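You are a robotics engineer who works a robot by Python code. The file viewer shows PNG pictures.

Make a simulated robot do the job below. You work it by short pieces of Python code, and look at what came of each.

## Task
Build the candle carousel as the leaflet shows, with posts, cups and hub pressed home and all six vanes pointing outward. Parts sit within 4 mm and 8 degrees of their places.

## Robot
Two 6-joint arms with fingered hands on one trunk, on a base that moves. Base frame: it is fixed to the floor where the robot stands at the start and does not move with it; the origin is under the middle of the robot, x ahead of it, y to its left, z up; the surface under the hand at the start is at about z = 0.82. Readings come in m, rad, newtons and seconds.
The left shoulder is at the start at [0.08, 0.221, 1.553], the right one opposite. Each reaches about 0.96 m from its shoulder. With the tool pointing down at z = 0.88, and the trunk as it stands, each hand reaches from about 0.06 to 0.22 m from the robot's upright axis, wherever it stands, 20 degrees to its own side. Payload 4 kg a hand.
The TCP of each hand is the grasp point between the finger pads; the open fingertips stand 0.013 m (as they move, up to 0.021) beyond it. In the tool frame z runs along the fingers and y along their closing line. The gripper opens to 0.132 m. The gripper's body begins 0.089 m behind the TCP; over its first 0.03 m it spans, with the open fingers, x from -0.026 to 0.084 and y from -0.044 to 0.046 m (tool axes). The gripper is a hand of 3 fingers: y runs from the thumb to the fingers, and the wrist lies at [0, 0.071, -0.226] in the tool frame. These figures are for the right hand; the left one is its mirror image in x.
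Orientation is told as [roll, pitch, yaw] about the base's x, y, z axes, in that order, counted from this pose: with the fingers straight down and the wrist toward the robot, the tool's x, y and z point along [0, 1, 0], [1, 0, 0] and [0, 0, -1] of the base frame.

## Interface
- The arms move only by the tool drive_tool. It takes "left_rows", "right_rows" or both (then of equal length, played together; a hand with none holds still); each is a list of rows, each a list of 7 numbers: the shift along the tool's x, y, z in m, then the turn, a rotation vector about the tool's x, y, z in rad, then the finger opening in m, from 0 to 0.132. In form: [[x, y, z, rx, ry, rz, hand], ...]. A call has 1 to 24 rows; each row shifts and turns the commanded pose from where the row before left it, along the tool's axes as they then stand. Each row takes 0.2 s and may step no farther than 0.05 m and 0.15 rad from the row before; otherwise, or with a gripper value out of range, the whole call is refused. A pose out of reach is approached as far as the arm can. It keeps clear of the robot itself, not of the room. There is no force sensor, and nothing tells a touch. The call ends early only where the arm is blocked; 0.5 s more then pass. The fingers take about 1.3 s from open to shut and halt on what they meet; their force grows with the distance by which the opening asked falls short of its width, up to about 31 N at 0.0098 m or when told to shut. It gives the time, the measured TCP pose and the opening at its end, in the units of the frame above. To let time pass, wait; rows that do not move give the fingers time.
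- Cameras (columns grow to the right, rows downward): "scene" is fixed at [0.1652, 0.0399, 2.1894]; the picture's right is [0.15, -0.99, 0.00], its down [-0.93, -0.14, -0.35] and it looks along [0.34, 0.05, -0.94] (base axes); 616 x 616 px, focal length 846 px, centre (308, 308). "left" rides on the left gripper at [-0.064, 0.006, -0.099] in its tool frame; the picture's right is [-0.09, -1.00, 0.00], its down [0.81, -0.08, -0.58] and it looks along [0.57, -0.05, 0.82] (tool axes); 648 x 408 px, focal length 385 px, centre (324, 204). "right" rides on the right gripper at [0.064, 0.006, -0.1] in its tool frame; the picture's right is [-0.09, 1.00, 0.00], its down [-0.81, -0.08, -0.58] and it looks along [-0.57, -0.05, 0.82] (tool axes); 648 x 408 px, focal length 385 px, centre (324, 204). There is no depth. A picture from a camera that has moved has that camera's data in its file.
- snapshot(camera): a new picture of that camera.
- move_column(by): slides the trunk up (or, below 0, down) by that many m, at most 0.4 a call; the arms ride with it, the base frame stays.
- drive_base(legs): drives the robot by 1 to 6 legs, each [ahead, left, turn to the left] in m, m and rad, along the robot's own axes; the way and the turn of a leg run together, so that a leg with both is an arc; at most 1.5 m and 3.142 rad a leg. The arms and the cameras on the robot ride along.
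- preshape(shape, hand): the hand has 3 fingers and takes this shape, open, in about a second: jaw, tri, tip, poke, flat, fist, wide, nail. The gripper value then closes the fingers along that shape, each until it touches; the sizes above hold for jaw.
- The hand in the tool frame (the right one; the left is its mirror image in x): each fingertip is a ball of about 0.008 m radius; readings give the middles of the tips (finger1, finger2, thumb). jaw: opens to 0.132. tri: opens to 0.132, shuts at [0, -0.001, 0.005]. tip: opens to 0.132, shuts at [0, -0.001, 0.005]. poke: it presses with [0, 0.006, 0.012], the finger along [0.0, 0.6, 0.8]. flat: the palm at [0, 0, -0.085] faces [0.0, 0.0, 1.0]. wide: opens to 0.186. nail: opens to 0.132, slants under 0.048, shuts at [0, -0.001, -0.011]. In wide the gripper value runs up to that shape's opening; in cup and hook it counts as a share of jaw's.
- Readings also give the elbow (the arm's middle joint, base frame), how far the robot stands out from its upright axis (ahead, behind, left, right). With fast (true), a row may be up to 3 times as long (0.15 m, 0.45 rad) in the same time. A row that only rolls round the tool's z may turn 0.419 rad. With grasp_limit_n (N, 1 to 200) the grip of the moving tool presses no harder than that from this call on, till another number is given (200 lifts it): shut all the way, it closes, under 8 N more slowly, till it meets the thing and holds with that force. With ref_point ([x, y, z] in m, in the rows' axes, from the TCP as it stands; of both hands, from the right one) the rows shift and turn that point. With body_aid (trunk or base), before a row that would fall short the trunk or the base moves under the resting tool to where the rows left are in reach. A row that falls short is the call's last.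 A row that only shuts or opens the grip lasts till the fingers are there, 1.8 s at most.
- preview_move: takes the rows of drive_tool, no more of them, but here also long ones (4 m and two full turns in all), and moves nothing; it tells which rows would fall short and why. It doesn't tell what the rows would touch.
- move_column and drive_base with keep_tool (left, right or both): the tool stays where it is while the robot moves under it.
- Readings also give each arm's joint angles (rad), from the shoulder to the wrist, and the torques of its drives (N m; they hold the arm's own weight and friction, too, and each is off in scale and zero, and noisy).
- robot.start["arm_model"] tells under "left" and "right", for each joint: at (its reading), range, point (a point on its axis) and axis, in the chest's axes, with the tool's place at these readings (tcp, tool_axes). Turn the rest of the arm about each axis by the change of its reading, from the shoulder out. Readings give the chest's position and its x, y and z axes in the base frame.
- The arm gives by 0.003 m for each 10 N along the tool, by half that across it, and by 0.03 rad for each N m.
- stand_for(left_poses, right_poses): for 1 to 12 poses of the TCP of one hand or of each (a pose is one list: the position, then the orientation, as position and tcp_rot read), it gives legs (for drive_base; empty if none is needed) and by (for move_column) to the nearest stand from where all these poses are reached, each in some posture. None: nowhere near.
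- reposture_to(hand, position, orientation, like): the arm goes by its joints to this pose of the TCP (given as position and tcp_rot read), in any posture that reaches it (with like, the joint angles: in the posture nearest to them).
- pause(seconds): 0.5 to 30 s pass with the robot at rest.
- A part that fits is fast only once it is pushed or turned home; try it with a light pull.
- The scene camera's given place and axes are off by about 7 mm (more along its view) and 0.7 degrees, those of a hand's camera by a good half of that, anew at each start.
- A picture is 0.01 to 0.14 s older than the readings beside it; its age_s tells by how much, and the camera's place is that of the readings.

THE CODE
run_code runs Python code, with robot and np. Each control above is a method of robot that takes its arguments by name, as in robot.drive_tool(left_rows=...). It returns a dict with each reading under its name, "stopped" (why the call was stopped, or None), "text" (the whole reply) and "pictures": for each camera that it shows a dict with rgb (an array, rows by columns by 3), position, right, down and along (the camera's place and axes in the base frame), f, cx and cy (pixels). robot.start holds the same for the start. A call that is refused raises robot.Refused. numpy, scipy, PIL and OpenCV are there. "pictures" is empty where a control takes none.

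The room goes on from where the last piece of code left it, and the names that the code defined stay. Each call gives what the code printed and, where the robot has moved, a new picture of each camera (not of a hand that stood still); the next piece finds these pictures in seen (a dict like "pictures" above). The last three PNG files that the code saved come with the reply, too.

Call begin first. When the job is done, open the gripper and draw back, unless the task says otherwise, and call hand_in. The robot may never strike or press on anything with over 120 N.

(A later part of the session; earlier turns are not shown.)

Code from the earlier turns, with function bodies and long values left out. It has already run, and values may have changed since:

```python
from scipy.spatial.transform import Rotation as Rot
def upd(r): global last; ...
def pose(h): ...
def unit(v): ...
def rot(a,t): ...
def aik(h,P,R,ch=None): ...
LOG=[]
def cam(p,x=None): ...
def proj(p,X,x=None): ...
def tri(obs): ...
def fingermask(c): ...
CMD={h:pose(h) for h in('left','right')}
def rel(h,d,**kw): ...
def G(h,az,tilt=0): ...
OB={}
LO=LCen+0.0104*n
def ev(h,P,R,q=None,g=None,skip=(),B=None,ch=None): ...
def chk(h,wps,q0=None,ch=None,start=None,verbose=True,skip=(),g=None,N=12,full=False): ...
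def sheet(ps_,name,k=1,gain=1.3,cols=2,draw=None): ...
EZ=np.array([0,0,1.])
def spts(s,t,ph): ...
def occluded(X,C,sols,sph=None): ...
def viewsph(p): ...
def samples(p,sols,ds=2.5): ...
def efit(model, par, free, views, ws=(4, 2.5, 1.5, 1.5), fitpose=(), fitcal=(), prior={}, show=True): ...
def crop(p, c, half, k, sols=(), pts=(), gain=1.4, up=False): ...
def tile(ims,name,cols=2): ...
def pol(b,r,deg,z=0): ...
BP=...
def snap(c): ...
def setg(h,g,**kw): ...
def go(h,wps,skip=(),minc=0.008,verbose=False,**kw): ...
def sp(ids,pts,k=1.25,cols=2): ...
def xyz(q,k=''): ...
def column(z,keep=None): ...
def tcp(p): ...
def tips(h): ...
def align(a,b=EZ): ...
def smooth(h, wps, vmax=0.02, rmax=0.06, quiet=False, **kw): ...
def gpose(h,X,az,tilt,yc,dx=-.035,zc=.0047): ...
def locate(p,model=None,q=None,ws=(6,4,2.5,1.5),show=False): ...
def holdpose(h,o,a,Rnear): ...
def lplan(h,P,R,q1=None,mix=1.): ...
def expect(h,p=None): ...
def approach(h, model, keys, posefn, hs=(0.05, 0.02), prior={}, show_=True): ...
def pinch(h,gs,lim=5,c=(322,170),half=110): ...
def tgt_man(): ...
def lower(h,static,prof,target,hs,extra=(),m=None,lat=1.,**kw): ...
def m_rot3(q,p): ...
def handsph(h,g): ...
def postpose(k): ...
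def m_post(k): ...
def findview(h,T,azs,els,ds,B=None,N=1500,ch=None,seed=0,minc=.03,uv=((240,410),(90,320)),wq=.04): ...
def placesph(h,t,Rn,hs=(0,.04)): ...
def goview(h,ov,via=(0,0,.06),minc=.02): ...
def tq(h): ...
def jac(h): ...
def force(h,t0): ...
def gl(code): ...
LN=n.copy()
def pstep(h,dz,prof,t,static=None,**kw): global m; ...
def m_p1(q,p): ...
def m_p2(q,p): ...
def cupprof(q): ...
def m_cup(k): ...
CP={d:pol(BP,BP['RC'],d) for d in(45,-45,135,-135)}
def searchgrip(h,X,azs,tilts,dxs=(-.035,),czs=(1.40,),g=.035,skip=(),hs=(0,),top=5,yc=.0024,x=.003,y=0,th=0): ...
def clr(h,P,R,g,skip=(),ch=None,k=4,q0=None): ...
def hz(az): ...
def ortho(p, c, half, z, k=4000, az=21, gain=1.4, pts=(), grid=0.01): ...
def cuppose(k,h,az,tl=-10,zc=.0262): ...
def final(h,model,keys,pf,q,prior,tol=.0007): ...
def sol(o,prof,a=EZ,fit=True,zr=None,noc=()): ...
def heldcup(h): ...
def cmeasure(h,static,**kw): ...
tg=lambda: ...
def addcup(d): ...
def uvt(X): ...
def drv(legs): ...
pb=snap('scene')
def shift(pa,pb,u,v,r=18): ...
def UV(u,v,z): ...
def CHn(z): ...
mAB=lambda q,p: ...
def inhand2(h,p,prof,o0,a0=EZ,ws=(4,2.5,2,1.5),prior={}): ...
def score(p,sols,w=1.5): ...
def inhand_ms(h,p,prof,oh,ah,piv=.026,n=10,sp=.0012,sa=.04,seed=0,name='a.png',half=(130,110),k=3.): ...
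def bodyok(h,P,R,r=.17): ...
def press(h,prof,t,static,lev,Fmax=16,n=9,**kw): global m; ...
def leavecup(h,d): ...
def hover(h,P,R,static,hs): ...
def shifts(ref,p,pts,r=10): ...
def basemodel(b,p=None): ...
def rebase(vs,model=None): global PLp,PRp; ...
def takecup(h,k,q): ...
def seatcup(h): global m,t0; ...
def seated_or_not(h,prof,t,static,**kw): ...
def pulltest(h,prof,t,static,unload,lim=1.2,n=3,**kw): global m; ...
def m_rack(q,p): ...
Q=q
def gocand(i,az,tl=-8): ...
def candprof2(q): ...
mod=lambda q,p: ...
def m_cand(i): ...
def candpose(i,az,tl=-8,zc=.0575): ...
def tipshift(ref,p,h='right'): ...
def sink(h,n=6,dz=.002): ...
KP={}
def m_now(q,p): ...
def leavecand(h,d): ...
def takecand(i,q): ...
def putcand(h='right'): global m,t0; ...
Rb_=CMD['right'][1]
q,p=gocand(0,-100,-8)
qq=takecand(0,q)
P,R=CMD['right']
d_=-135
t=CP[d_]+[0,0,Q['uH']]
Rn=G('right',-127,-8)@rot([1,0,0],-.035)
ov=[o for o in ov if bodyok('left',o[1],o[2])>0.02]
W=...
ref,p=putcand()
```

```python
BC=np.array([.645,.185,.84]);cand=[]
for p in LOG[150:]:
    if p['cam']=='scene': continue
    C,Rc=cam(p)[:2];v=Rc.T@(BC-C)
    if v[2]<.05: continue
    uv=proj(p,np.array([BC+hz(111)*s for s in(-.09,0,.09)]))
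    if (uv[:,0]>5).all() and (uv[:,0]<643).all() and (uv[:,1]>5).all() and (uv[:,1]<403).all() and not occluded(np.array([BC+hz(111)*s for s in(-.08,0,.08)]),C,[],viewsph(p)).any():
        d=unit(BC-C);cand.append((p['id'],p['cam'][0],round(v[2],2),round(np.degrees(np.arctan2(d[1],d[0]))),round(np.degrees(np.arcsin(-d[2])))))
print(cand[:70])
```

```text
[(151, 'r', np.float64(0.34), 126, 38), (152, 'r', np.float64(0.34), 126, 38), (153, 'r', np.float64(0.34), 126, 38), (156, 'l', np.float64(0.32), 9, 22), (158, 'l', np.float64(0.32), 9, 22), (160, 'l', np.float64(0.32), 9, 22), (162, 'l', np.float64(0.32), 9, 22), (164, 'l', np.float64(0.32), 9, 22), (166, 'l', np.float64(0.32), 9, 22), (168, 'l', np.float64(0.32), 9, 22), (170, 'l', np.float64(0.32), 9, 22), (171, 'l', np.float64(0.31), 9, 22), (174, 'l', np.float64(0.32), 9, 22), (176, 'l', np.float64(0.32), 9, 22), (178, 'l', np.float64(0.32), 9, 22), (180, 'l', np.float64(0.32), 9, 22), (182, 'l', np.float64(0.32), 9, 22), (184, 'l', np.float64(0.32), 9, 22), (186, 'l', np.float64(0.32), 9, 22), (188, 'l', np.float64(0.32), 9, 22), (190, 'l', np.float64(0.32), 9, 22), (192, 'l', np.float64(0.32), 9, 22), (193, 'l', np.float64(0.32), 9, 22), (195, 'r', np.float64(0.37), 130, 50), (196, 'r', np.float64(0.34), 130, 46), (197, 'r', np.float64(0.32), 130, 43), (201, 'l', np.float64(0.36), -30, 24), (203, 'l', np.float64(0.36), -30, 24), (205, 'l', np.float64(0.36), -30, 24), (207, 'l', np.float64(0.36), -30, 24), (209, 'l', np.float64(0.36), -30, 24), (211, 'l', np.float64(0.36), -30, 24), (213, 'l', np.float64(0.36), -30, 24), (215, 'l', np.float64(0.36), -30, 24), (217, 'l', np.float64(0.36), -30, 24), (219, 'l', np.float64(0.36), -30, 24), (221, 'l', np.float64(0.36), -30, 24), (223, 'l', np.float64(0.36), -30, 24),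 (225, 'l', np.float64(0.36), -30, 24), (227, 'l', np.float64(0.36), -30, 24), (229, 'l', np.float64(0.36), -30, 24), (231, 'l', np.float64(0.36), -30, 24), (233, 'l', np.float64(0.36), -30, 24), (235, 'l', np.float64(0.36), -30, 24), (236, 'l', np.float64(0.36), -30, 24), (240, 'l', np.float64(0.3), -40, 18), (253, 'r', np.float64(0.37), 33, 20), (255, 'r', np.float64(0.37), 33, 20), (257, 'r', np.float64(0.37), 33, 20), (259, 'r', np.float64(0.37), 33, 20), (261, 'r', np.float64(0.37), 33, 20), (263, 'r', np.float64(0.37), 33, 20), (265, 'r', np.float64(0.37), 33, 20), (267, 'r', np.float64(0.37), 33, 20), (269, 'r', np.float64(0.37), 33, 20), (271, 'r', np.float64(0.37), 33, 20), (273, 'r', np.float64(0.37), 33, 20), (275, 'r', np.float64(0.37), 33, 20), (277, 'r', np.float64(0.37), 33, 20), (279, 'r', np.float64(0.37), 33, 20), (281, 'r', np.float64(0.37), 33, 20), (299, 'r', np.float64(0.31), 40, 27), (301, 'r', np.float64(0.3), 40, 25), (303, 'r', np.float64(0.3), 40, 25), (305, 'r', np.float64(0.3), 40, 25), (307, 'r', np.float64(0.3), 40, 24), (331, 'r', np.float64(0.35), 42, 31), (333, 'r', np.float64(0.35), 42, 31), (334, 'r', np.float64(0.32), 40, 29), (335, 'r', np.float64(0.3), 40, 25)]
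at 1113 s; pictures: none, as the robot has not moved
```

```python
P,R=CMD['right'];go('right',[(P+[0,-.06,.02],R),(UV(.52,-.28,1.03),G('right',-100,-5))],minc=.004,verbose=True)
P,R=CMD['left'];go('left',[(P+[-.01,.06,.05],R)],minc=.02)
bv=[]
for h,azs,els,ds in(('right',(70,110),(35,55),(.2,.27)),('left',(-60,-20),(25,45),(.2,.28))):
    ov=findview(h,BC,azs,els,ds,N=2500,minc=.03,uv=((290,360),(130,260)))
    if ov:
        goview(h,ov,minc=.025);bv.append(snap(h))
sheet(bv+[LOG[457],LOG[544]],'a.png',k=1.25)
```

```text
wp [ 0.4556 -0.031   0.9968] q [-0.59 -0.28  2.2  -0.64 -1.79 -1.69] margin 0.22 min 0.19 jump 0.02 clear (0.021, 'cand-135')
wp [ 0.5858 -0.0751  1.03  ] q [-0.16 -0.15  2.16 -0.37 -1.42 -2.47] margin 0.4 min 0.19 jump 0.07 clear (0.063, 'cand-135')
right t 1115.0 P [ 0.5884 -0.0709  1.031 ] err mm [2.6 4.2 1. ] mrad [-4.  1.  2.] open 0.0238 q [-0.17 -0.15  2.17 -0.38 -1.43 -2.46] cz 1.5168
left t 1116.0 P [0.374  0.2444 0.9953] err mm [-2.8 -0.8 -5.3] mrad [ 3. -1. -0.] open 0.1315 q [ 0.27 -0.21  2.06  0.18 -1.76 -2.11] cz 1.5168
0.06 [0.6507 0.1277 0.9221] [-0.37  0.44  1.13 -0.4  -1.49 -1.72] (0.049, 'cand-45') (82, 55, 0.22, 357, 160)
0.06 [0.6346 0.1428 0.9196] [-0.33  0.39  1.2  -0.21 -1.51 -1.52] (0.047, 'beam5') (70, 52, 0.21, 302, 149)
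0.05 [0.6329 0.1408 0.9123] [-0.33  0.32  1.27 -0.21 -1.4  -1.58] (0.04, 'beam5') (71, 48, 0.2, 301, 149)
view (82, 55, 0.22, 357, 160) (0.47394128549859404, (0.026, 'cand-45'), np.float64(0.10656577776865928))
right t 1118.9 P [0.6522 0.1283 0.9224] err mm [1.5 0.6 0.3] mrad [-3. -5.  2.] open 0.0238 q [-0.38  0.44  1.15 -0.4  -1.5  -1.72] cz 1.5169
-0.01 [0.5697 0.2407 0.9308] [ 0.08  0.19  1.37  0.29 -1.56 -1.44] (0.036, 'vane1') (-28, 38, 0.25, 356, 135)
-0.02 [0.5792 0.2309 0.9302] [-0.07  0.17  1.49  0.01 -1.39 -1.77] (0.031, 'other') (-32, 40, 0.24, 351, 139)
-0.02 [0.5781 0.2428 0.9225] [-0.03  0.34  1.23  0.04 -1.57 -1.78] (0.033, 'other') (-39, 42, 0.24, 324, 175)
view (-28, 38, 0.25, 356, 135) (0.13597589182308623, (0.036, 'vane1'), np.float64(0.059504490405126065))
left t 1121.8 P [0.5672 0.2407 0.9248] err mm [-2.5 -0.  -6. ] mrad [ 2. -8. -2.] open 0.1315 q [ 0.08  0.16  1.4   0.29 -1.55 -1.45] cz 1.516
at 1122 s; pictures: scene, right, left, a.png
```

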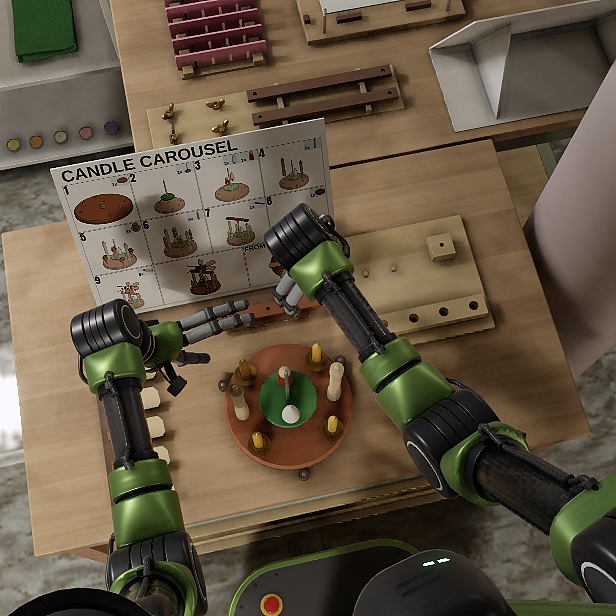

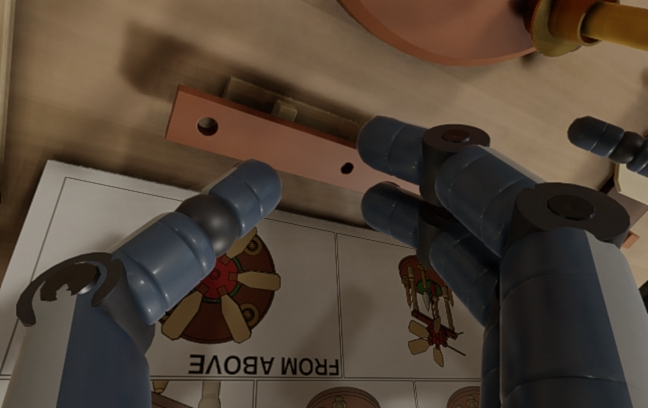

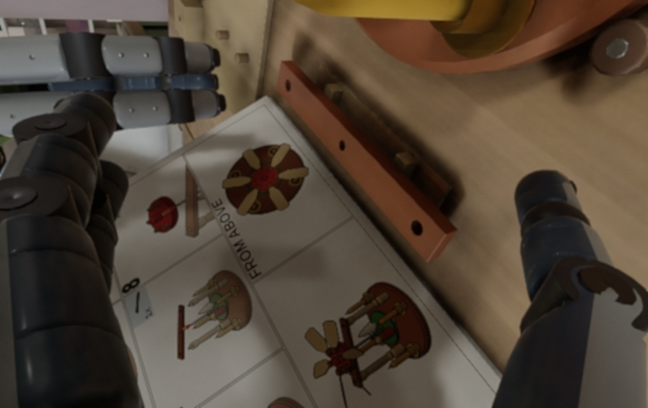

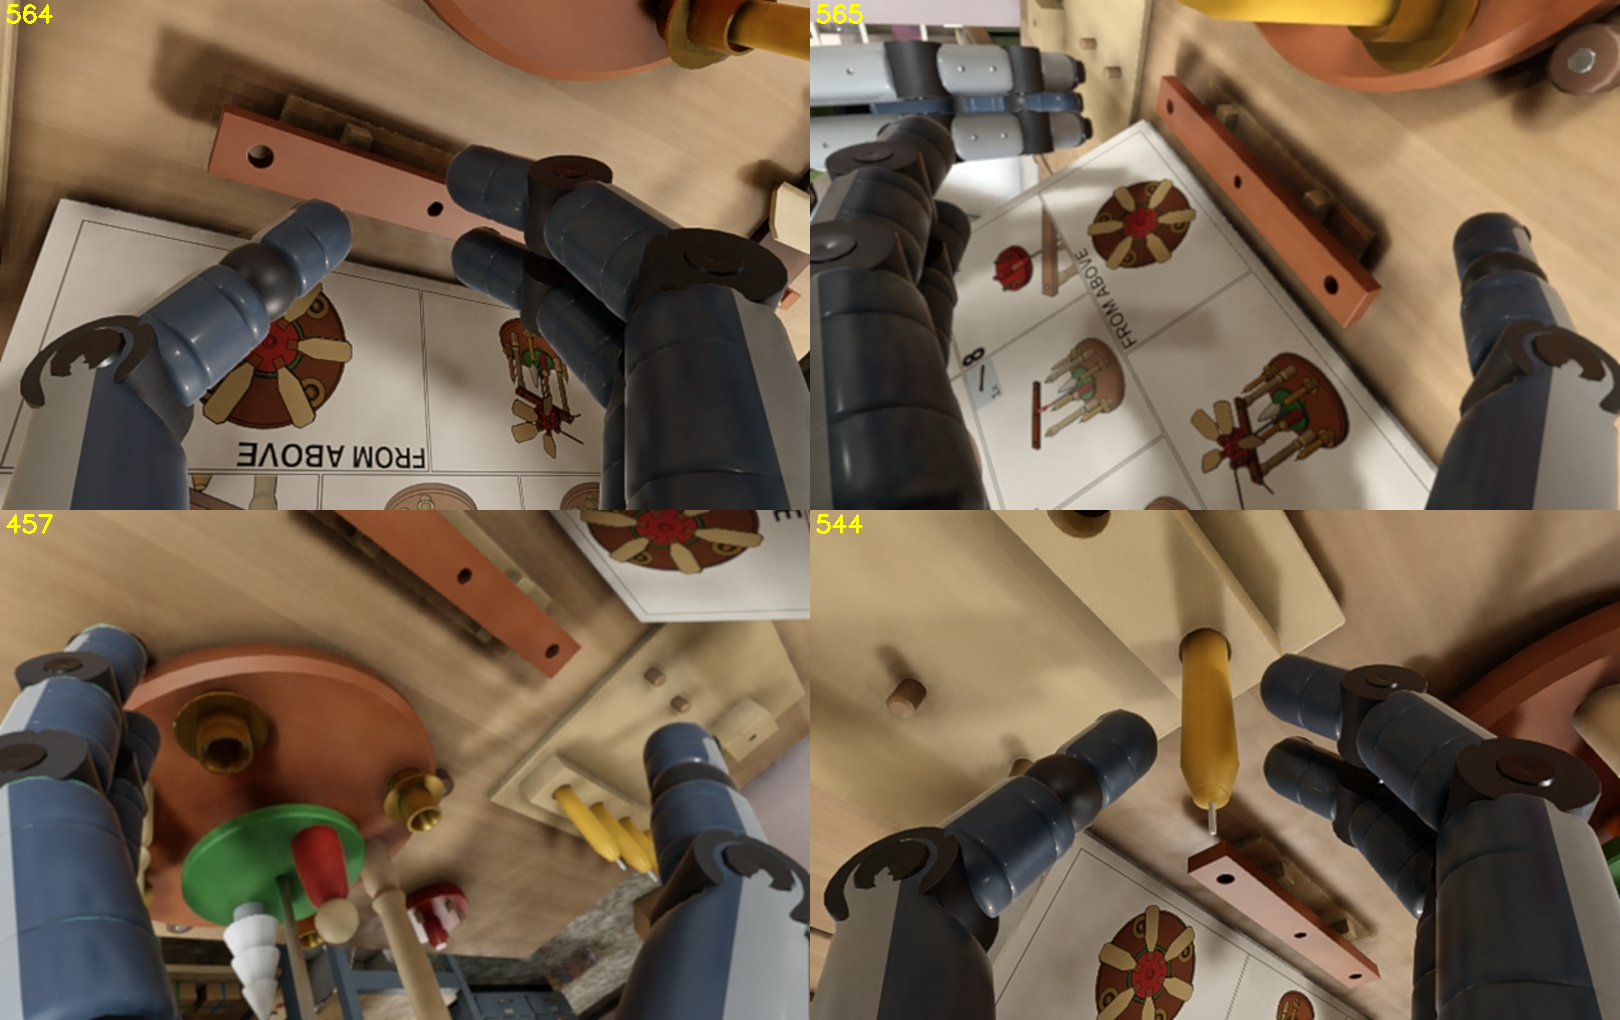

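```python
from scipy.spatial import ConvexHull
_samples_round,_spts_round,_occ_round=samples,spts,occluded
_HC={}
def poly(o,R,V,fit=True,key=None,only=None):
    V=np.array(V,float);return dict(o=np.array(o,float),R=np.array(R),V=V,fit=fit,kind='poly',a=np.array(R)[:,2],only=only)
def hull(s):
    if 'E' not in s:
        k=np.round(s['V'],5).tobytes()
        if k not in _HC:
            V=s['V'];H=ConvexHull(V);F=[]
            for e in H.equations:
                if not any(e[:3]@f[:3]>.99995 for f in F): F.append(e)
            F=np.array(F);on=np.abs(V@F[:,:3].T+F[:,3])<2e-5;E=[]
            for i in range(len(V)):
                for j in range(i):
                    c=np.nonzero(on[i]&on[j])[0]
                    if len(c)>=2: E.append((j,i,c[0],c[1]))
            if len(_HC)>3000: _HC.clear()
            _HC[k]=(F,np.array(E))
        s['F'],s['E']=_HC[k]
    return s['F'],s['E']
def boxV(x0,x1,y0,y1,z0,z1): return np.array([[x,y,z] for x in(x0,x1) for y in(y0,y1) for z in(z0,z1)])
def ring(o,a,r,d=.002): return sol(o,[(0,r+.002),(0,r),(-d,r)],a,noc=(0,2))
def spts(s,t,ph):
    if 'V' not in s: return _spts_round(s,t,ph)
    i,j=(ph//100).astype(int),(ph%100).astype(int);return s['o']+(s['V'][i]*(1-t[:,None])+s['V'][j]*t[:,None])@s['R'].T
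def occluded(X,C,sols,sph=None):
    oc=_occ_round(X,C,[s for s in sols if 'V' not in s],sph)
    for s in sols:
        if 'V' in s:
            F,E=hull(s);x=(X-s['o'])@s['R'];c=(C-s['o'])@s['R'];f0=x@F[:,:3].T+F[:,3]+.0002;f1=c@F[:,:3].T+F[:,3]+.0002;df=f1-f0
            with np.errstate(all='ignore'): tt=-f0/df
            lo=np.max(np.where(df<0,tt,0),1).clip(0);hi=np.min(np.where(df>0,tt,1),1).clip(None,1);oc|=hi>lo
    return oc
def samples(p,sols,ds=2.5):
    out=_samples_round(p,[dict(s,fit=False) if 'V' in s else s for s in sols],ds);C,Rc,f=cam(p)[:3];H,W_=p['rgb'].shape[:2]
    for i,s in enumerate(sols):
        if 'V' not in s or not s['fit']: continue
        F,E=hull(s);c=(C-s['o'])@s['R'];fr=F[:,:3]@c+F[:,3]>0;T=[];PH=[]
        for a,b,f1,f2 in E:
            if not(fr[f1] or fr[f2]) or(fr[f1] and fr[f2] and F[f1,:3]@F[f2,:3]>.8): continue
            if s['only'] and not s['only'](s['V'][a],s['V'][b]): continue
            X=s['o']+s['V'][[a,b]]@s['R'].T
            if ((X-C)@Rc[:,2]).min()<.02: continue
            uv=proj(p,X);ln=np.linalg.norm(uv[0]-uv[1]);N=int(min(80,(ln-3)/ds))
            if N>0: T+=list((1.5+(np.arange(N)+.5)/N*(ln-3))/ln);PH+=[a*100+b]*N
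        if not T: continue
        T,PH=np.array(T),np.array(PH,float);X=spts(s,T,PH);uv=proj(p,X);tg_=proj(p,spts(s,T+.001,PH))-uv;tg_/=np.linalg.norm(tg_,axis=1,keepdims=True)+1e-12
        m_=(uv[:,0]>4)&(uv[:,0]<W_-5)&(uv[:,1]>4)&(uv[:,1]<H-5)
        if m_.any(): m_[m_]=~occluded(X[m_],C,sols,viewsph(p))
        if p['cam']!='scene' and p.get(p['cam']+'_g',.132)>.13 and m_.any(): m_[m_]=fingermask(p['cam'])[uv[m_,1].astype(int),uv[m_,0].astype(int)]>0
        if m_.any(): out.append(dict(i=i,T=T[m_],PH=PH[m_],uv=uv[m_],nn=np.c_[-tg_[m_,1],tg_[m_,0]]))
    return out
ids=[564,565,457,544]
for nm,pts in dict(holeR=[(260,156),(1170,106),(553,650),(1226,879)],holeC=[(435,208),(1238,181),(465,576),(1301,935)],holeL=[(1331,285),(1356,976)],leafR=[(62,199),(1143,119),(641,622)]).items():
    X,e_=tri([(LOG[i],u,v) for i,u,v in sp(ids,pts)]);print(nm,X,uvt(X),e_)
```

```text
holeR [0.6813 0.1138 0.8431] [ 0.677 -0.138  0.843] [[0.1, 1.8], [-1.4, 0.8], [-1.4, 1.3], [0.3, -2.3]]
holeC [0.6537 0.1849 0.8431] [ 0.677 -0.062  0.843] [[-0.5, 1.7], [-1.7, 0.6], [-1.8, 0.6], [0.5, -1.9]]
holeL [0.6261 0.2564 0.8431] [0.676 0.015 0.843] [[-0.7, 0.7], [0.8, -1.3]]
leafR [0.7467 0.0732 0.8245] [ 0.723 -0.199  0.824] [[-0.2, 0.1], [-0.7, 0.3], [-0.9, -0.3]]
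at 1122 s; pictures: none, as the robot has not moved
```

```python
Q.update(bx=.6537,by=.185,bz=.8431,bth=np.radians(111),ba=0.,bb=0.,bL=.091,bW=.0118,bH=.010,bP=.076,brp=.0047,brc=.0036)
def frame(th,a,b):
    z=unit([a,b,1]);return align(EZ,z)@rot([0,0,1],th)
def qR(q,k): return frame(q[k+'th'],q.get(k+'a',0),q.get(k+'b',0))
def beam(o,R,q):
    # o: middle of the top face
    return [poly(o,R,boxV(-q['bL'],q['bL'],-q['bW'],q['bW'],-q['bH'],0))]+[ring(o+R[:,0]*s*q['bP']+R[:,2]*1e-4,R[:,2],r) for s,r in((-1,q['brp']),(0,q['brc']),(1,q['brp']))]
def m_beam(q,p): return beam(xyz(q,'b'),qR(q,'b'),q)
bvs=[LOG[i] for i in(564,565,457,544,240,241)]
for p in bvs[:2]: locate(p,m_now,ws=(6,4,2.5),show=True);print(p['dp']*1e3)
q=efit(m_beam,Q,['bx','by','bz','bth','bL','bW','bH','bP','brp','brc'],bvs,fitpose=bvs,ws=(5,4,3,2,1.5),prior=dict(bL=.003,bW=.002,bH=.002,bP=.001,brp=.001,brc=.001))
print([np.round(p['dp']*1e3,1) for p in bvs])
tile([crop(p,xyz(q,'b')+hz(111)*s,(130,90),2.,m_beam(q,p)) for p,s in zip(bvs,(-.04,.01,-.03,-.03,.03,.08))],'a.png',3)
```

```text
n [136] med [0.21]
[-0.2168  0.6558  0.5873 -0.1334  0.4769 -0.0127]
n [156] med [0.46]
[ 0.5754 -0.4519  1.2151 -1.3251  1.8407 -0.1409]
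n [186, 311, 158, 215, 234, 88] med [0.23, 0.23, 0.15, 0.09, 0.21, 0.18]
bx=653.22(0.42) by=185.18(0.36) bz=843.36(0.44) bth=1938.85(0.73) bL=91.91(0.19) bW=12.01(0.03) bH=9.24(0.07) bP=75.93(0.18) brp=4.00(0.06) brc=3.20(0.08)
[array([ 0.1,  0.6,  0.2,  0.4, -0.2, -0.2]), array([ 0.3,  0.1,  0.5, -0.4,  0. , -0.1]), array([ 0.6,  1.1, -0.1,  0.2, -0.2,  0.7]), array([-1.4, -0.6, -0.2, -0.2,  0.1,  0.6]), array([ 0.4, -0.2, -0.4,  0.4,  0.5, -0.2]), array([ 0.1, -1.1,  0.1, -0.3, -0.1, -0.3])]
at 1122 s; pictures: a.png
```

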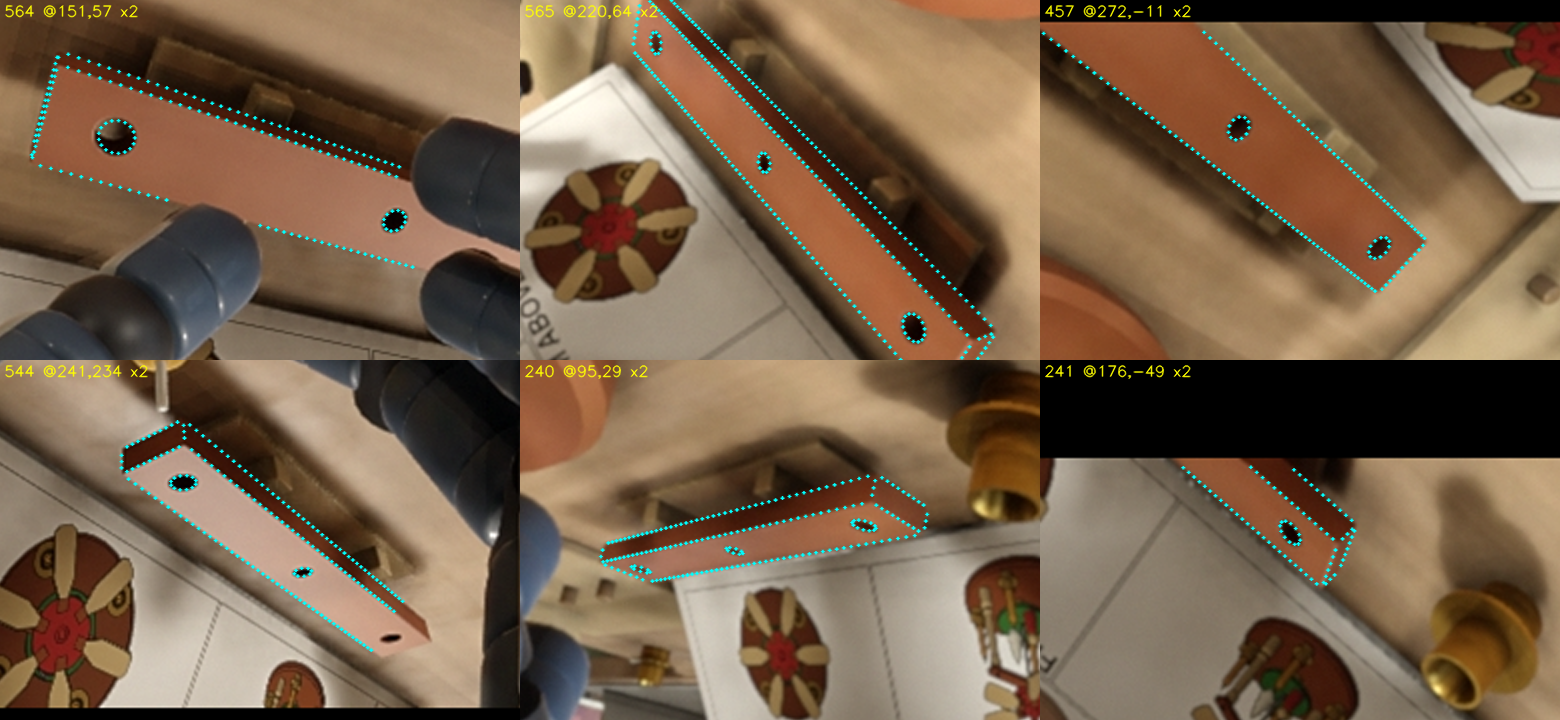

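```python
Q=q
pts_=[]
for nm,pts in dict(corner=[(62,199),(1143,119),(641,622)],hub=[(1143,222),(664,525),(1149,972)],junc=[(431,472),(1131,358)],junc0=[(421,290),(1250,272)]).items():
    X,e_=tri([(LOG[i],u,v) for i,u,v in sp(ids,pts)]);print(nm,uvt(X),e_,'old plane %.3f'%((X-LO)@LN));pts_.append(X)
ps_=snap('scene')
# top right corner: scene + hand picture 285
X,e_=tri([(pb,324,119),(LOG[285],263,284)]);print('top right',uvt(X),e_,(X-LO)@LN);pts_.append(X)
X,e_=tri([(pb,340,273),(LOG[564],62/1.25,199/1.25)]);print('bottom right',uvt(X),e_,(X-LO)@LN)
A_=np.array([uvt(X) for X in pts_]);c_=np.polyfit(A_[:,2],A_[:,0],1);print(c_,np.degrees(np.arctan2(1,c_[0])),A_[:,0]-np.polyval(c_,A_[:,2]))
```

```text
corner [ 0.723 -0.198  0.826] [[0.0, -0.3], [-0.7, 0.1], [-0.1, -0.5]] old plane -0.027
hub [ 0.746 -0.115  0.863] [[-0.9, 0.2], [-0.5, -0.2], [-0.2, -0.2]] old plane -0.027
junc [ 0.772 -0.037  0.904] [[-0.4, -1.4], [-1.4, 1.3]] old plane -0.027
junc0 [ 0.726 -0.039  0.832] [[0.1, 0.8], [0.5, -0.8]] old plane -0.027
top right [ 0.862 -0.2    1.085] [[1.9, -1.5], [1.5, -0.5]] -0.00669903367345447
bottom right [ 0.69  -0.188  0.881] [[-1.2, -0.1], [-0.2, -0.1]] 0.030346800009036754
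[0.5346 0.2835] 61.868966622478204 [-0.0022  0.0011  0.0051 -0.0024 -0.0016]
at 1122 s; pictures: none, as the robot has not moved
```

```python
Lup=unit(hz(21)*.5346+EZ);LR=hz(-69);LN=unit(np.cross(LR,Lup));LO=UV(.5346*.957+.2815,.012,.957);n=LN.copy();print(LN,LO)
for k_ in list(OB):
    if k_.startswith('beam'): OB.pop(k_)
bo=xyz(Q,'b')
for i,s in enumerate(np.linspace(-.08,.08,9)): X=bo+hz(111)*s;OB['beam%d'%i]=(X[0],X[1],.013,.82,.844)
top=pol(BP,0,0)+[0,0,Q['H']+Q['bH']];print(top)
for h in('right','left'):
  for az in(-69,111):
    for cz in(1.45,1.52,1.58):
        out=[]
        for X,sk in((bo-[0,0,.0045],('beam',)),(bo+[0,0,.08],('beam',)),(top-[0,0,.0045],('spindle','post')),(top+[0,0,.05],('spindle','post'))):
            P,R=gpose(h,X,az,0,0,0);sols_=[(q_,mg) for q_,mg in aik(h,P,R,CHn(cz)) if q_[4]<0];q_,mg=max(sols_,key=lambda x:x[1]) if sols_ else(None,-9)
            out.append((np.round(q_,1).tolist(),round(mg,2),ev(h,P,R,q_,g=.04,skip=sk,B=False,ch=CHn(cz))[2]) if mg>0 else round(mg,2))
        print(h,az,cz,out)
```

```text
[-0.8233 -0.316   0.4715] [0.7361 0.2954 0.957 ]
[0.4939 0.1237 1.0036]
right -69 1.45 [([-0.5, 0.4, 1.1, -0.4, -0.9, -2.5], 0.49, (0.004, 'leaflet')), ([-0.5, 0.4, 1.4, -0.3, -1.2, -2.6], 0.39, (0.043, 'leaflet')), ([-0.7, 0.1, 2.1, -0.4, -1.6, -2.6], 0.44, (0.045, 'tree')), ([-0.7, 0.2, 2.1, -0.4, -1.7, -2.6], 0.3, (0.1, 'tree'))]
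right -69 1.52 [([-0.5, 0.5, 0.8, -0.5, -0.7, -2.4], 0.63, (0.004, 'leaflet')), ([-0.5, 0.4, 1.2, -0.4, -1.0, -2.5], 0.47, (0.043, 'leaflet')), ([-0.7, 0.0, 1.9, -0.4, -1.4, -2.5], 0.53, (0.045, 'tree')), ([-0.7, 0.1, 2.0, -0.4, -1.5, -2.5], 0.46, (0.1, 'tree'))]
right -69 1.58 [-9, ([-0.5, 0.4, 1.0, -0.4, -0.8, -2.4], 0.57, (0.043, 'leaflet')), ([-0.7, -0.0, 1.8, -0.5, -1.2, -2.4], 0.61, (0.045, 'tree')), ([-0.7, 0.0, 1.9, -0.4, -1.4, -2.5], 0.54, (0.1, 'tree'))]
right 111 1.45 [-9, -0.05, -0.56, -0.66]
right 111 1.52 [-9, -9, -0.4, -0.52]
right 111 1.58 [-9, -9, -0.24, -0.38]
left -69 1.45 [-9, -0.17, -0.62, -0.74]
left -69 1.52 [-9, -9, -0.46, -0.59]
left -69 1.58 [-9, -9, -0.3, -0.44]
left 111 1.45 [([-0.4, 0.3, 1.2, -0.3, -0.9, -2.6], 0.37, (0.0, 'spindle')), ([-0.4, 0.3, 1.5, -0.3, -1.2, -2.7], 0.29, (0.043, 'leaflet')), ([-0.6, 0.0, 2.1, -0.4, -1.5, -2.6], 0.35, (0.045, 'tree')), ([-0.6, 0.1, 2.2, -0.4, -1.7, -2.7], 0.29, (0.1, 'tree'))]
left 111 1.52 [([-0.4, 0.4, 1.0, -0.4, -0.7, -2.5], 0.48, (0.004, 'leaflet')), ([-0.4, 0.3, 1.3, -0.3, -1.0, -2.6], 0.35, (0.043, 'leaflet')), ([-0.6, -0.1, 2.0, -0.4, -1.3, -2.6], 0.43, (0.045, 'tree')), ([-0.6, -0.0, 2.1, -0.4, -1.5, -2.6], 0.37, (0.1, 'tree'))]
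left 111 1.58 [([-0.4, 0.5, 0.5, -0.6, -0.5, -2.3], 0.47, (0.004, 'leaflet')), ([-0.4, 0.4, 1.1, -0.4, -0.8, -2.6], 0.43, (0.043, 'leaflet')), ([-0.6, -0.1, 1.8, -0.4, -1.2, -2.5], 0.5, (0.045, 'tree')), ([-0.6, -0.1, 2.0, -0.4, -1.3, -2.6], 0.44, (0.1, 'tree'))]
at 1122 s; pictures: none, as the robot has not moved
```

```python
IH6={}
def mk6(fn,R0,static=None):
    def mod(q,p):
        R=Rot.from_rotvec([q['hrx'],q['hry'],q['hrz']]).as_matrix()@R0
        return (static(q,p) if static else [])+fn(xyz(q,'h'),R,q)
    return mod
def fit6(fn,o,R,vs,static=None,extra=(),ws=(4,2.5,1.5,1.5),prior={},fitpose=None,show=False,q=None):
    q=dict(q or Q);q.update(hx=o[0],hy=o[1],hz=o[2],hrx=0.,hry=0.,hrz=0.);mod=mk6(fn,R,static)
    pr=dict(hx=.003,hy=.003,hz=.003,hrx=.04,hry=.04,hrz=.04,ra=.02,rb=.02,rth=.05,rx=.001,ry=.001,rz=.001);pr.update(prior)
    q=efit(mod,q,['hx','hy','hz','hrx','hry','hrz']+list(extra),vs,ws=ws,prior=pr,fitpose=(vs if static else []) if fitpose is None else fitpose,show=show)
    return xyz(q,'h'),Rot.from_rotvec([q['hrx'],q['hry'],q['hrz']]).as_matrix()@R,q
def exp6(h,p=None):
    P,R=tcp(p) if p is not None else pose(h);return P+R@IH6[h][0],R@IH6[h][1]
def set6(h,p,o,R): Pt,Rt=tcp(p);IH6[h]=(Rt.T@(o-Pt),Rt.T@R)
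def hold6(h,o,R): Rt=R@IH6[h][1].T;return np.array(o)-Rt@IH6[h][0],Rt
def rv(R,R0=np.eye(3)): return Rot.from_matrix(R@R0.T).as_rotvec()
def beampose(q,lean=.05):
    R=qR(q,'b');th=np.degrees(q['bth'])-180;Rg=G('right',th)@rot([1,0,0],lean)
    return xyz(q,'b')-[0,0,.0045]-Rg@np.array([0,-.0003,.0047]),Rg
for ln in(-.06,.06): print(ln,clr('right',*beampose(Q,ln),.034,('beam',)),beampose(Q,ln)[1][:,2]@hz(21))
P,R=CMD['left'];go('left',[(P+[-.05,.06,.07],R)],minc=.025)
```

```text
-0.06 (array([-0.48,  0.5 ,  0.78, -0.42, -0.75, -2.43]), 0.57, [('leaflet', 2), ('other', 5), ('table', 10), ('base', 24)]) -0.05996393553908276
0.06 (array([-0.51,  0.41,  0.9 , -0.54, -0.69, -2.33]), 0.68, [('other', -3), ('leaflet', 8), ('spindle', 9), ('table', 10)]) 0.05996393553908276
left t 1123.0 P [0.5193 0.2988 0.9987] err mm [-0.4 -1.9 -2.1] mrad [ 5. -8.  1.] open 0.1315 q [ 0.25  0.13  1.65  0.29 -1.81 -1.55] cz 1.516
at 1123 s; pictures: scene, left
```

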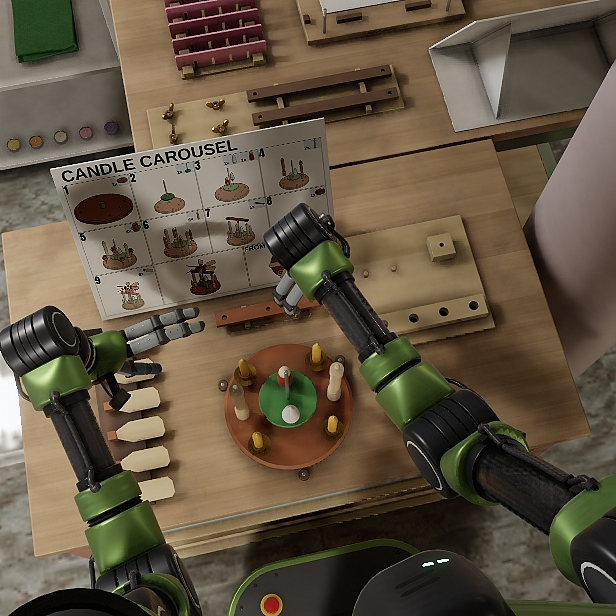

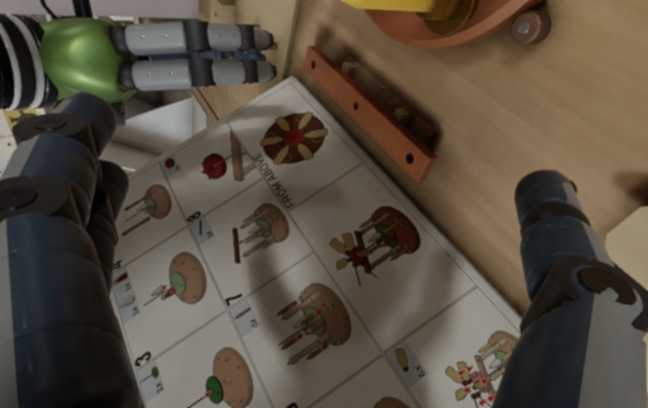

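```python
P,R=CMD['left'];go('left',[(P+[-.04,.06,.0],R)],minc=.025)
OB['spindle']=(*OB['spindle'][:2],.004,.82,1.035)
def beampose(q,lean=.04,tl=0):
    th=np.degrees(q['bth'])-180;Rg=G('right',th,tl)@rot([1,0,0],lean)
    return xyz(q,'b')-[0,0,.0045]-Rg@np.array([0,-.0003,.0047]),Rg
for cz in(1.48,1.52,1.55):
  for ln,tl in((.02,0),(.05,0),(.05,-4),(.05,4)): print(cz,ln,tl,clr('right',*beampose(Q,ln,tl),.034,('beam','table','base'),ch=CHn(cz),k=5))
```

```text
left t 1124.7 P [0.4792 0.3588 0.9962] err mm [-0.5 -1.9 -4.6] mrad [ 2. -8. -1.] open 0.1315 q [ 0.42  0.15  1.62  0.28 -1.85 -1.72] cz 1.516
1.48 0.02 0 (array([-0.5 ,  0.4 ,  1.04, -0.44, -0.83, -2.45]), 0.55, [('leaflet', 6), ('table', 11), ('spindle', 15), ('postRpin', 32), ('postR', 43)])
1.48 0.05 0 (array([-0.5 ,  0.38,  1.06, -0.47, -0.82, -2.43]), 0.57, [('leaflet', 8), ('spindle', 9), ('table', 10), ('postRpin', 29), ('postR', 40)])
1.48 0.05 -4 (array([-0.48,  0.35,  1.1 , -0.38, -0.78, -2.46]), 0.54, [('leaflet', 8), ('table', 9), ('spindle', 14), ('postRpin', 24), ('postR', 37)])
1.48 0.05 4 (array([-0.53,  0.41,  1.02, -0.54, -0.85, -2.4 ]), 0.6, [('spindle', 6), ('leaflet', 8), ('table', 9), ('postRpin', 35), ('postR', 45)])
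1.52 0.02 0 (array([-0.5 ,  0.45,  0.84, -0.51, -0.7 , -2.35]), 0.65, [('leaflet', 6), ('table', 11), ('spindle', 20), ('postRpin', 46), ('cupf45', 56)])
1.52 0.05 0 (array([-0.5 ,  0.43,  0.87, -0.54, -0.69, -2.32]), 0.68, [('leaflet', 8), ('table', 10), ('spindle', 14), ('postRpin', 43), ('postR', 53)])
1.52 0.05 -4 (array([-0.48,  0.4 ,  0.91, -0.45, -0.65, -2.37]), 0.63, [('leaflet', 8), ('table', 9), ('spindle', 19), ('postRpin', 38), ('postR', 46)])
1.52 0.05 4 (array([-0.53,  0.46,  0.81, -0.63, -0.72, -2.28]), 0.72, [('leaflet', 8), ('table', 9), ('spindle', 12), ('postRpin', 49), ('cupf45', 53)])
1.55 0.02 0 (array([-0.5 ,  0.52,  0.62, -0.61, -0.57, -2.22]), 0.59, [('leaflet', 6), ('table', 11), ('spindle', 26), ('cupf45', 56), ('cupf-45', 57)])
1.55 0.05 0 (array([-0.5 ,  0.49,  0.66, -0.65, -0.57, -2.19]), 0.62, [('leaflet', 8), ('table', 10), ('spindle', 20), ('postRpin', 53), ('cupf45', 55)])
1.55 0.05 -4 (array([-0.48,  0.46,  0.72, -0.55, -0.53, -2.26]), 0.68, [('leaflet', 8), ('table', 9), ('spindle', 23), ('postRpin', 45), ('postR', 53)])
1.55 0.05 4 (array([-0.53,  0.54,  0.58, -0.76, -0.6 , -2.12]), 0.54, [('leaflet', 8), ('table', 9), ('spindle', 19), ('cupf45', 53), ('postLpin', 57)])
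at 1125 s; pictures: scene, left
```

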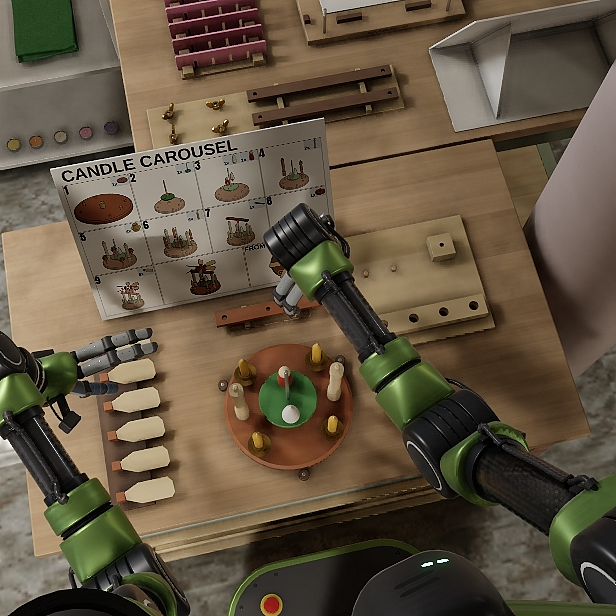

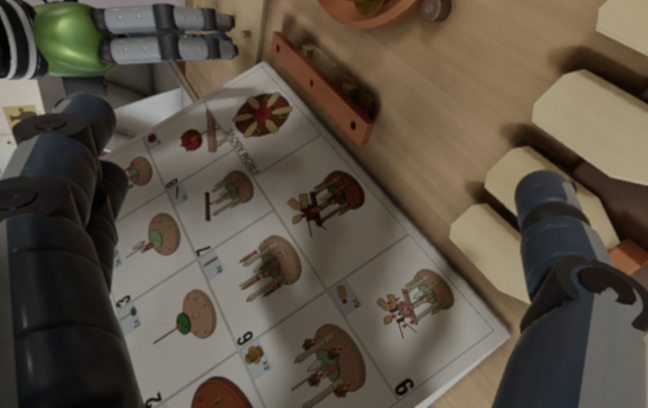

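```python
column(1.538,'both')
pf=lambda q:beampose(q,.04,-2);Pg,Rg=pf(Q)
W=lplan('right',Pg+[0,0,.10],Rg);go('right',W,minc=.025,step=.02,rstep=.08);setg('right',.034)
BK=['bx','by','bz','bth'];BPR=dict(bx=.003,by=.003,bz=.001,bth=.01)
Pg,Rg,q,p=approach('right',m_beam,BK,pf,hs=(.06,.035,.02),prior=BPR)
pl=snap('left')
tile([crop(p,(324,204),(324,204),1.25,m_beam(q,p)),crop(pl,bo+[0,0,.03],(130,82),3.1,m_beam(q,pl))],'a.png',2)
```

```text
left t 1125.7 P [0.4792 0.3589 0.9964] err mm [-0.5 -1.8 -4.4] mrad [ 2. -8. -1.] open 0.1315 q [ 0.42  0.14  1.56  0.28 -1.78 -1.74] cz 1.5407
right t 1125.7 P [0.6536 0.1291 0.9224] err mm [2.9 1.4 0.3] mrad [-3. -5.  2.] open 0.0238 q [-0.38  0.44  1.07 -0.41 -1.43 -1.69] cz 1.5407
right t 1130.7 P [0.6536 0.1872 0.9426] err mm [ 0.8  2.3 -0.9] mrad [-1. -3.  1.] open 0.0238 q [-0.5   0.35  1.24 -0.38 -0.93 -2.51] cz 1.5407
n [162] med [0.25]
bx=653.31(0.08) by=185.84(0.23) bz=842.93(0.28) bth=1939.09(0.96)
off [-1.7552 -2.1796  0.7165]
n [234] med [0.24]
bx=653.62(0.07) by=185.40(0.21) bz=843.46(0.21) bth=1937.62(0.66)
off [-2.0674 -0.4263 -0.3563]
n [241] med [0.27]
bx=653.50(0.07) by=185.87(0.19) bz=842.29(0.18) bth=1939.91(0.60)
off [-2.0906 -1.8642  1.4826]
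at 1135 s; pictures: scene, right, a.png
```

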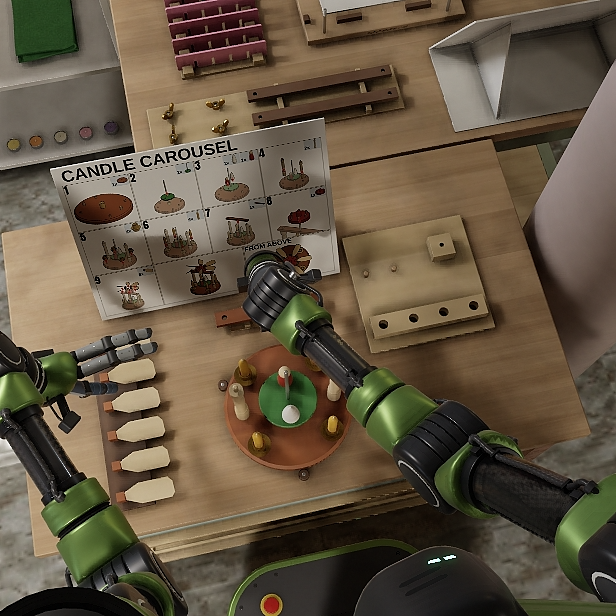

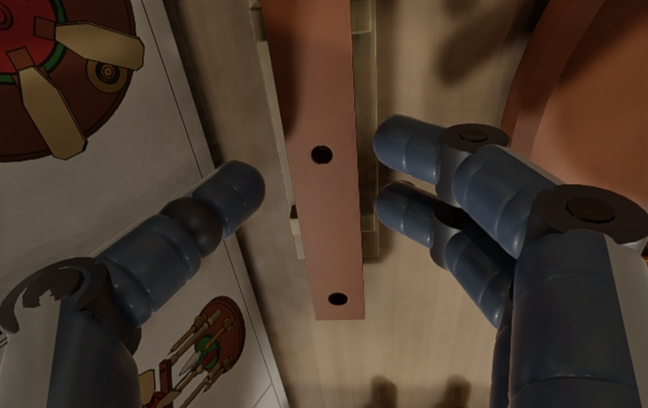

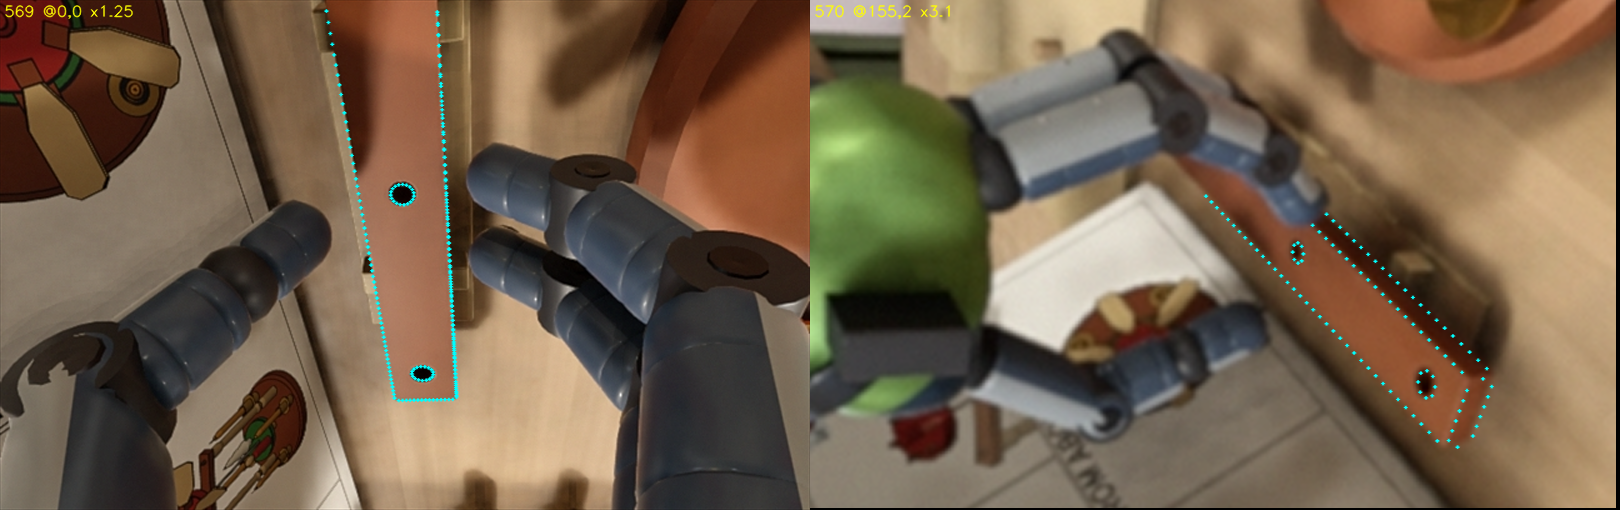

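```python
q,p=final('right',m_beam,BK,pf,q,BPR)
pinch('right',(.029,.0255,.022,.018),lim=5)
setg('right',.014,grasp_limit_n=10);upd(robot.pause(seconds=.5));tips('right')
p1=snap('right');o,R,qq=fit6(beam,xyz(q,'b'),qR(q,'b'),[p1],show=True);set6('right',p1,o,R);print(IH6['right'][0]*1e3,rv(R,qR(q,'b'))*1e3)
smooth('right',[(CMD['right'][0]+[0,0,.012],CMD['right'][1])],vmax=.003)
p2=snap('right');pl=snap('left');o,R,qq=fit6(beam,*exp6('right',p2),[p2],show=True);set6('right',p2,o,R);print(IH6['right'][0]*1e3,rv(R,qR(q,'b'))*1e3)
tile([crop(p2,(324,204),(324,204),1.25,beam(o,R,Q)),crop(pl,bo+[0,0,.02],(130,82),3.1,beam(o,R,Q))],'a.png',2)
```

```text
to go [ -0.2  -0.8 -19.4]
to go [0.4 0.2 0.5]
right open 0.0297 tips [[12.3, 23.6, 6.0], [-11.7, 21.7, 4.1], [0.8, -22.7, 3.9]]
right open 0.0246 tips [[11.8, 19.0, 4.1], [-12.4, 20.8, 4.4], [-0.5, -20.0, 3.8]]
right open 0.0242 tips [[11.8, 19.0, 4.1], [-12.2, 18.0, 4.3], [-0.1, -19.5, 3.2]]
right open 0.0242 tips [[11.8, 19.0, 4.1], [-12.2, 18.0, 4.3], [-0.1, -19.5, 3.2]]
right open 0.0227 tips [[12.1, 17.9, 4.5], [-12.6, 17.8, 4.2], [-0.8, -17.4, 3.1]]
n [175] med [0.26]
hx=651.80(0.06) hy=185.73(0.19) hz=842.63(0.22) hrx=17.55(5.03) hry=-29.81(10.74) hrz=6.69(0.62)
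[ 0.1411  0.1283 -0.3923] [ 17.5467 -29.8102   6.6905]
right t 1144.1 P [0.6535 0.1868 0.8555] err mm [ 2.5  3.  -0.3] mrad [-1. -3.  2.] open 0.0226 q [-0.49  0.42  0.86 -0.51 -0.66 -2.33] cz 1.5407
n [169] med [0.25]
hx=652.82(0.06) hy=185.78(0.18) hz=855.34(0.21) hrx=5.39(4.82) hry=-11.85(10.39) hrz=-1.07(0.62)
[-0.7648  0.1578  0.085 ] [ 22.113  -41.1627   7.0885]
at 1144 s; pictures: scene, right, a.png
```

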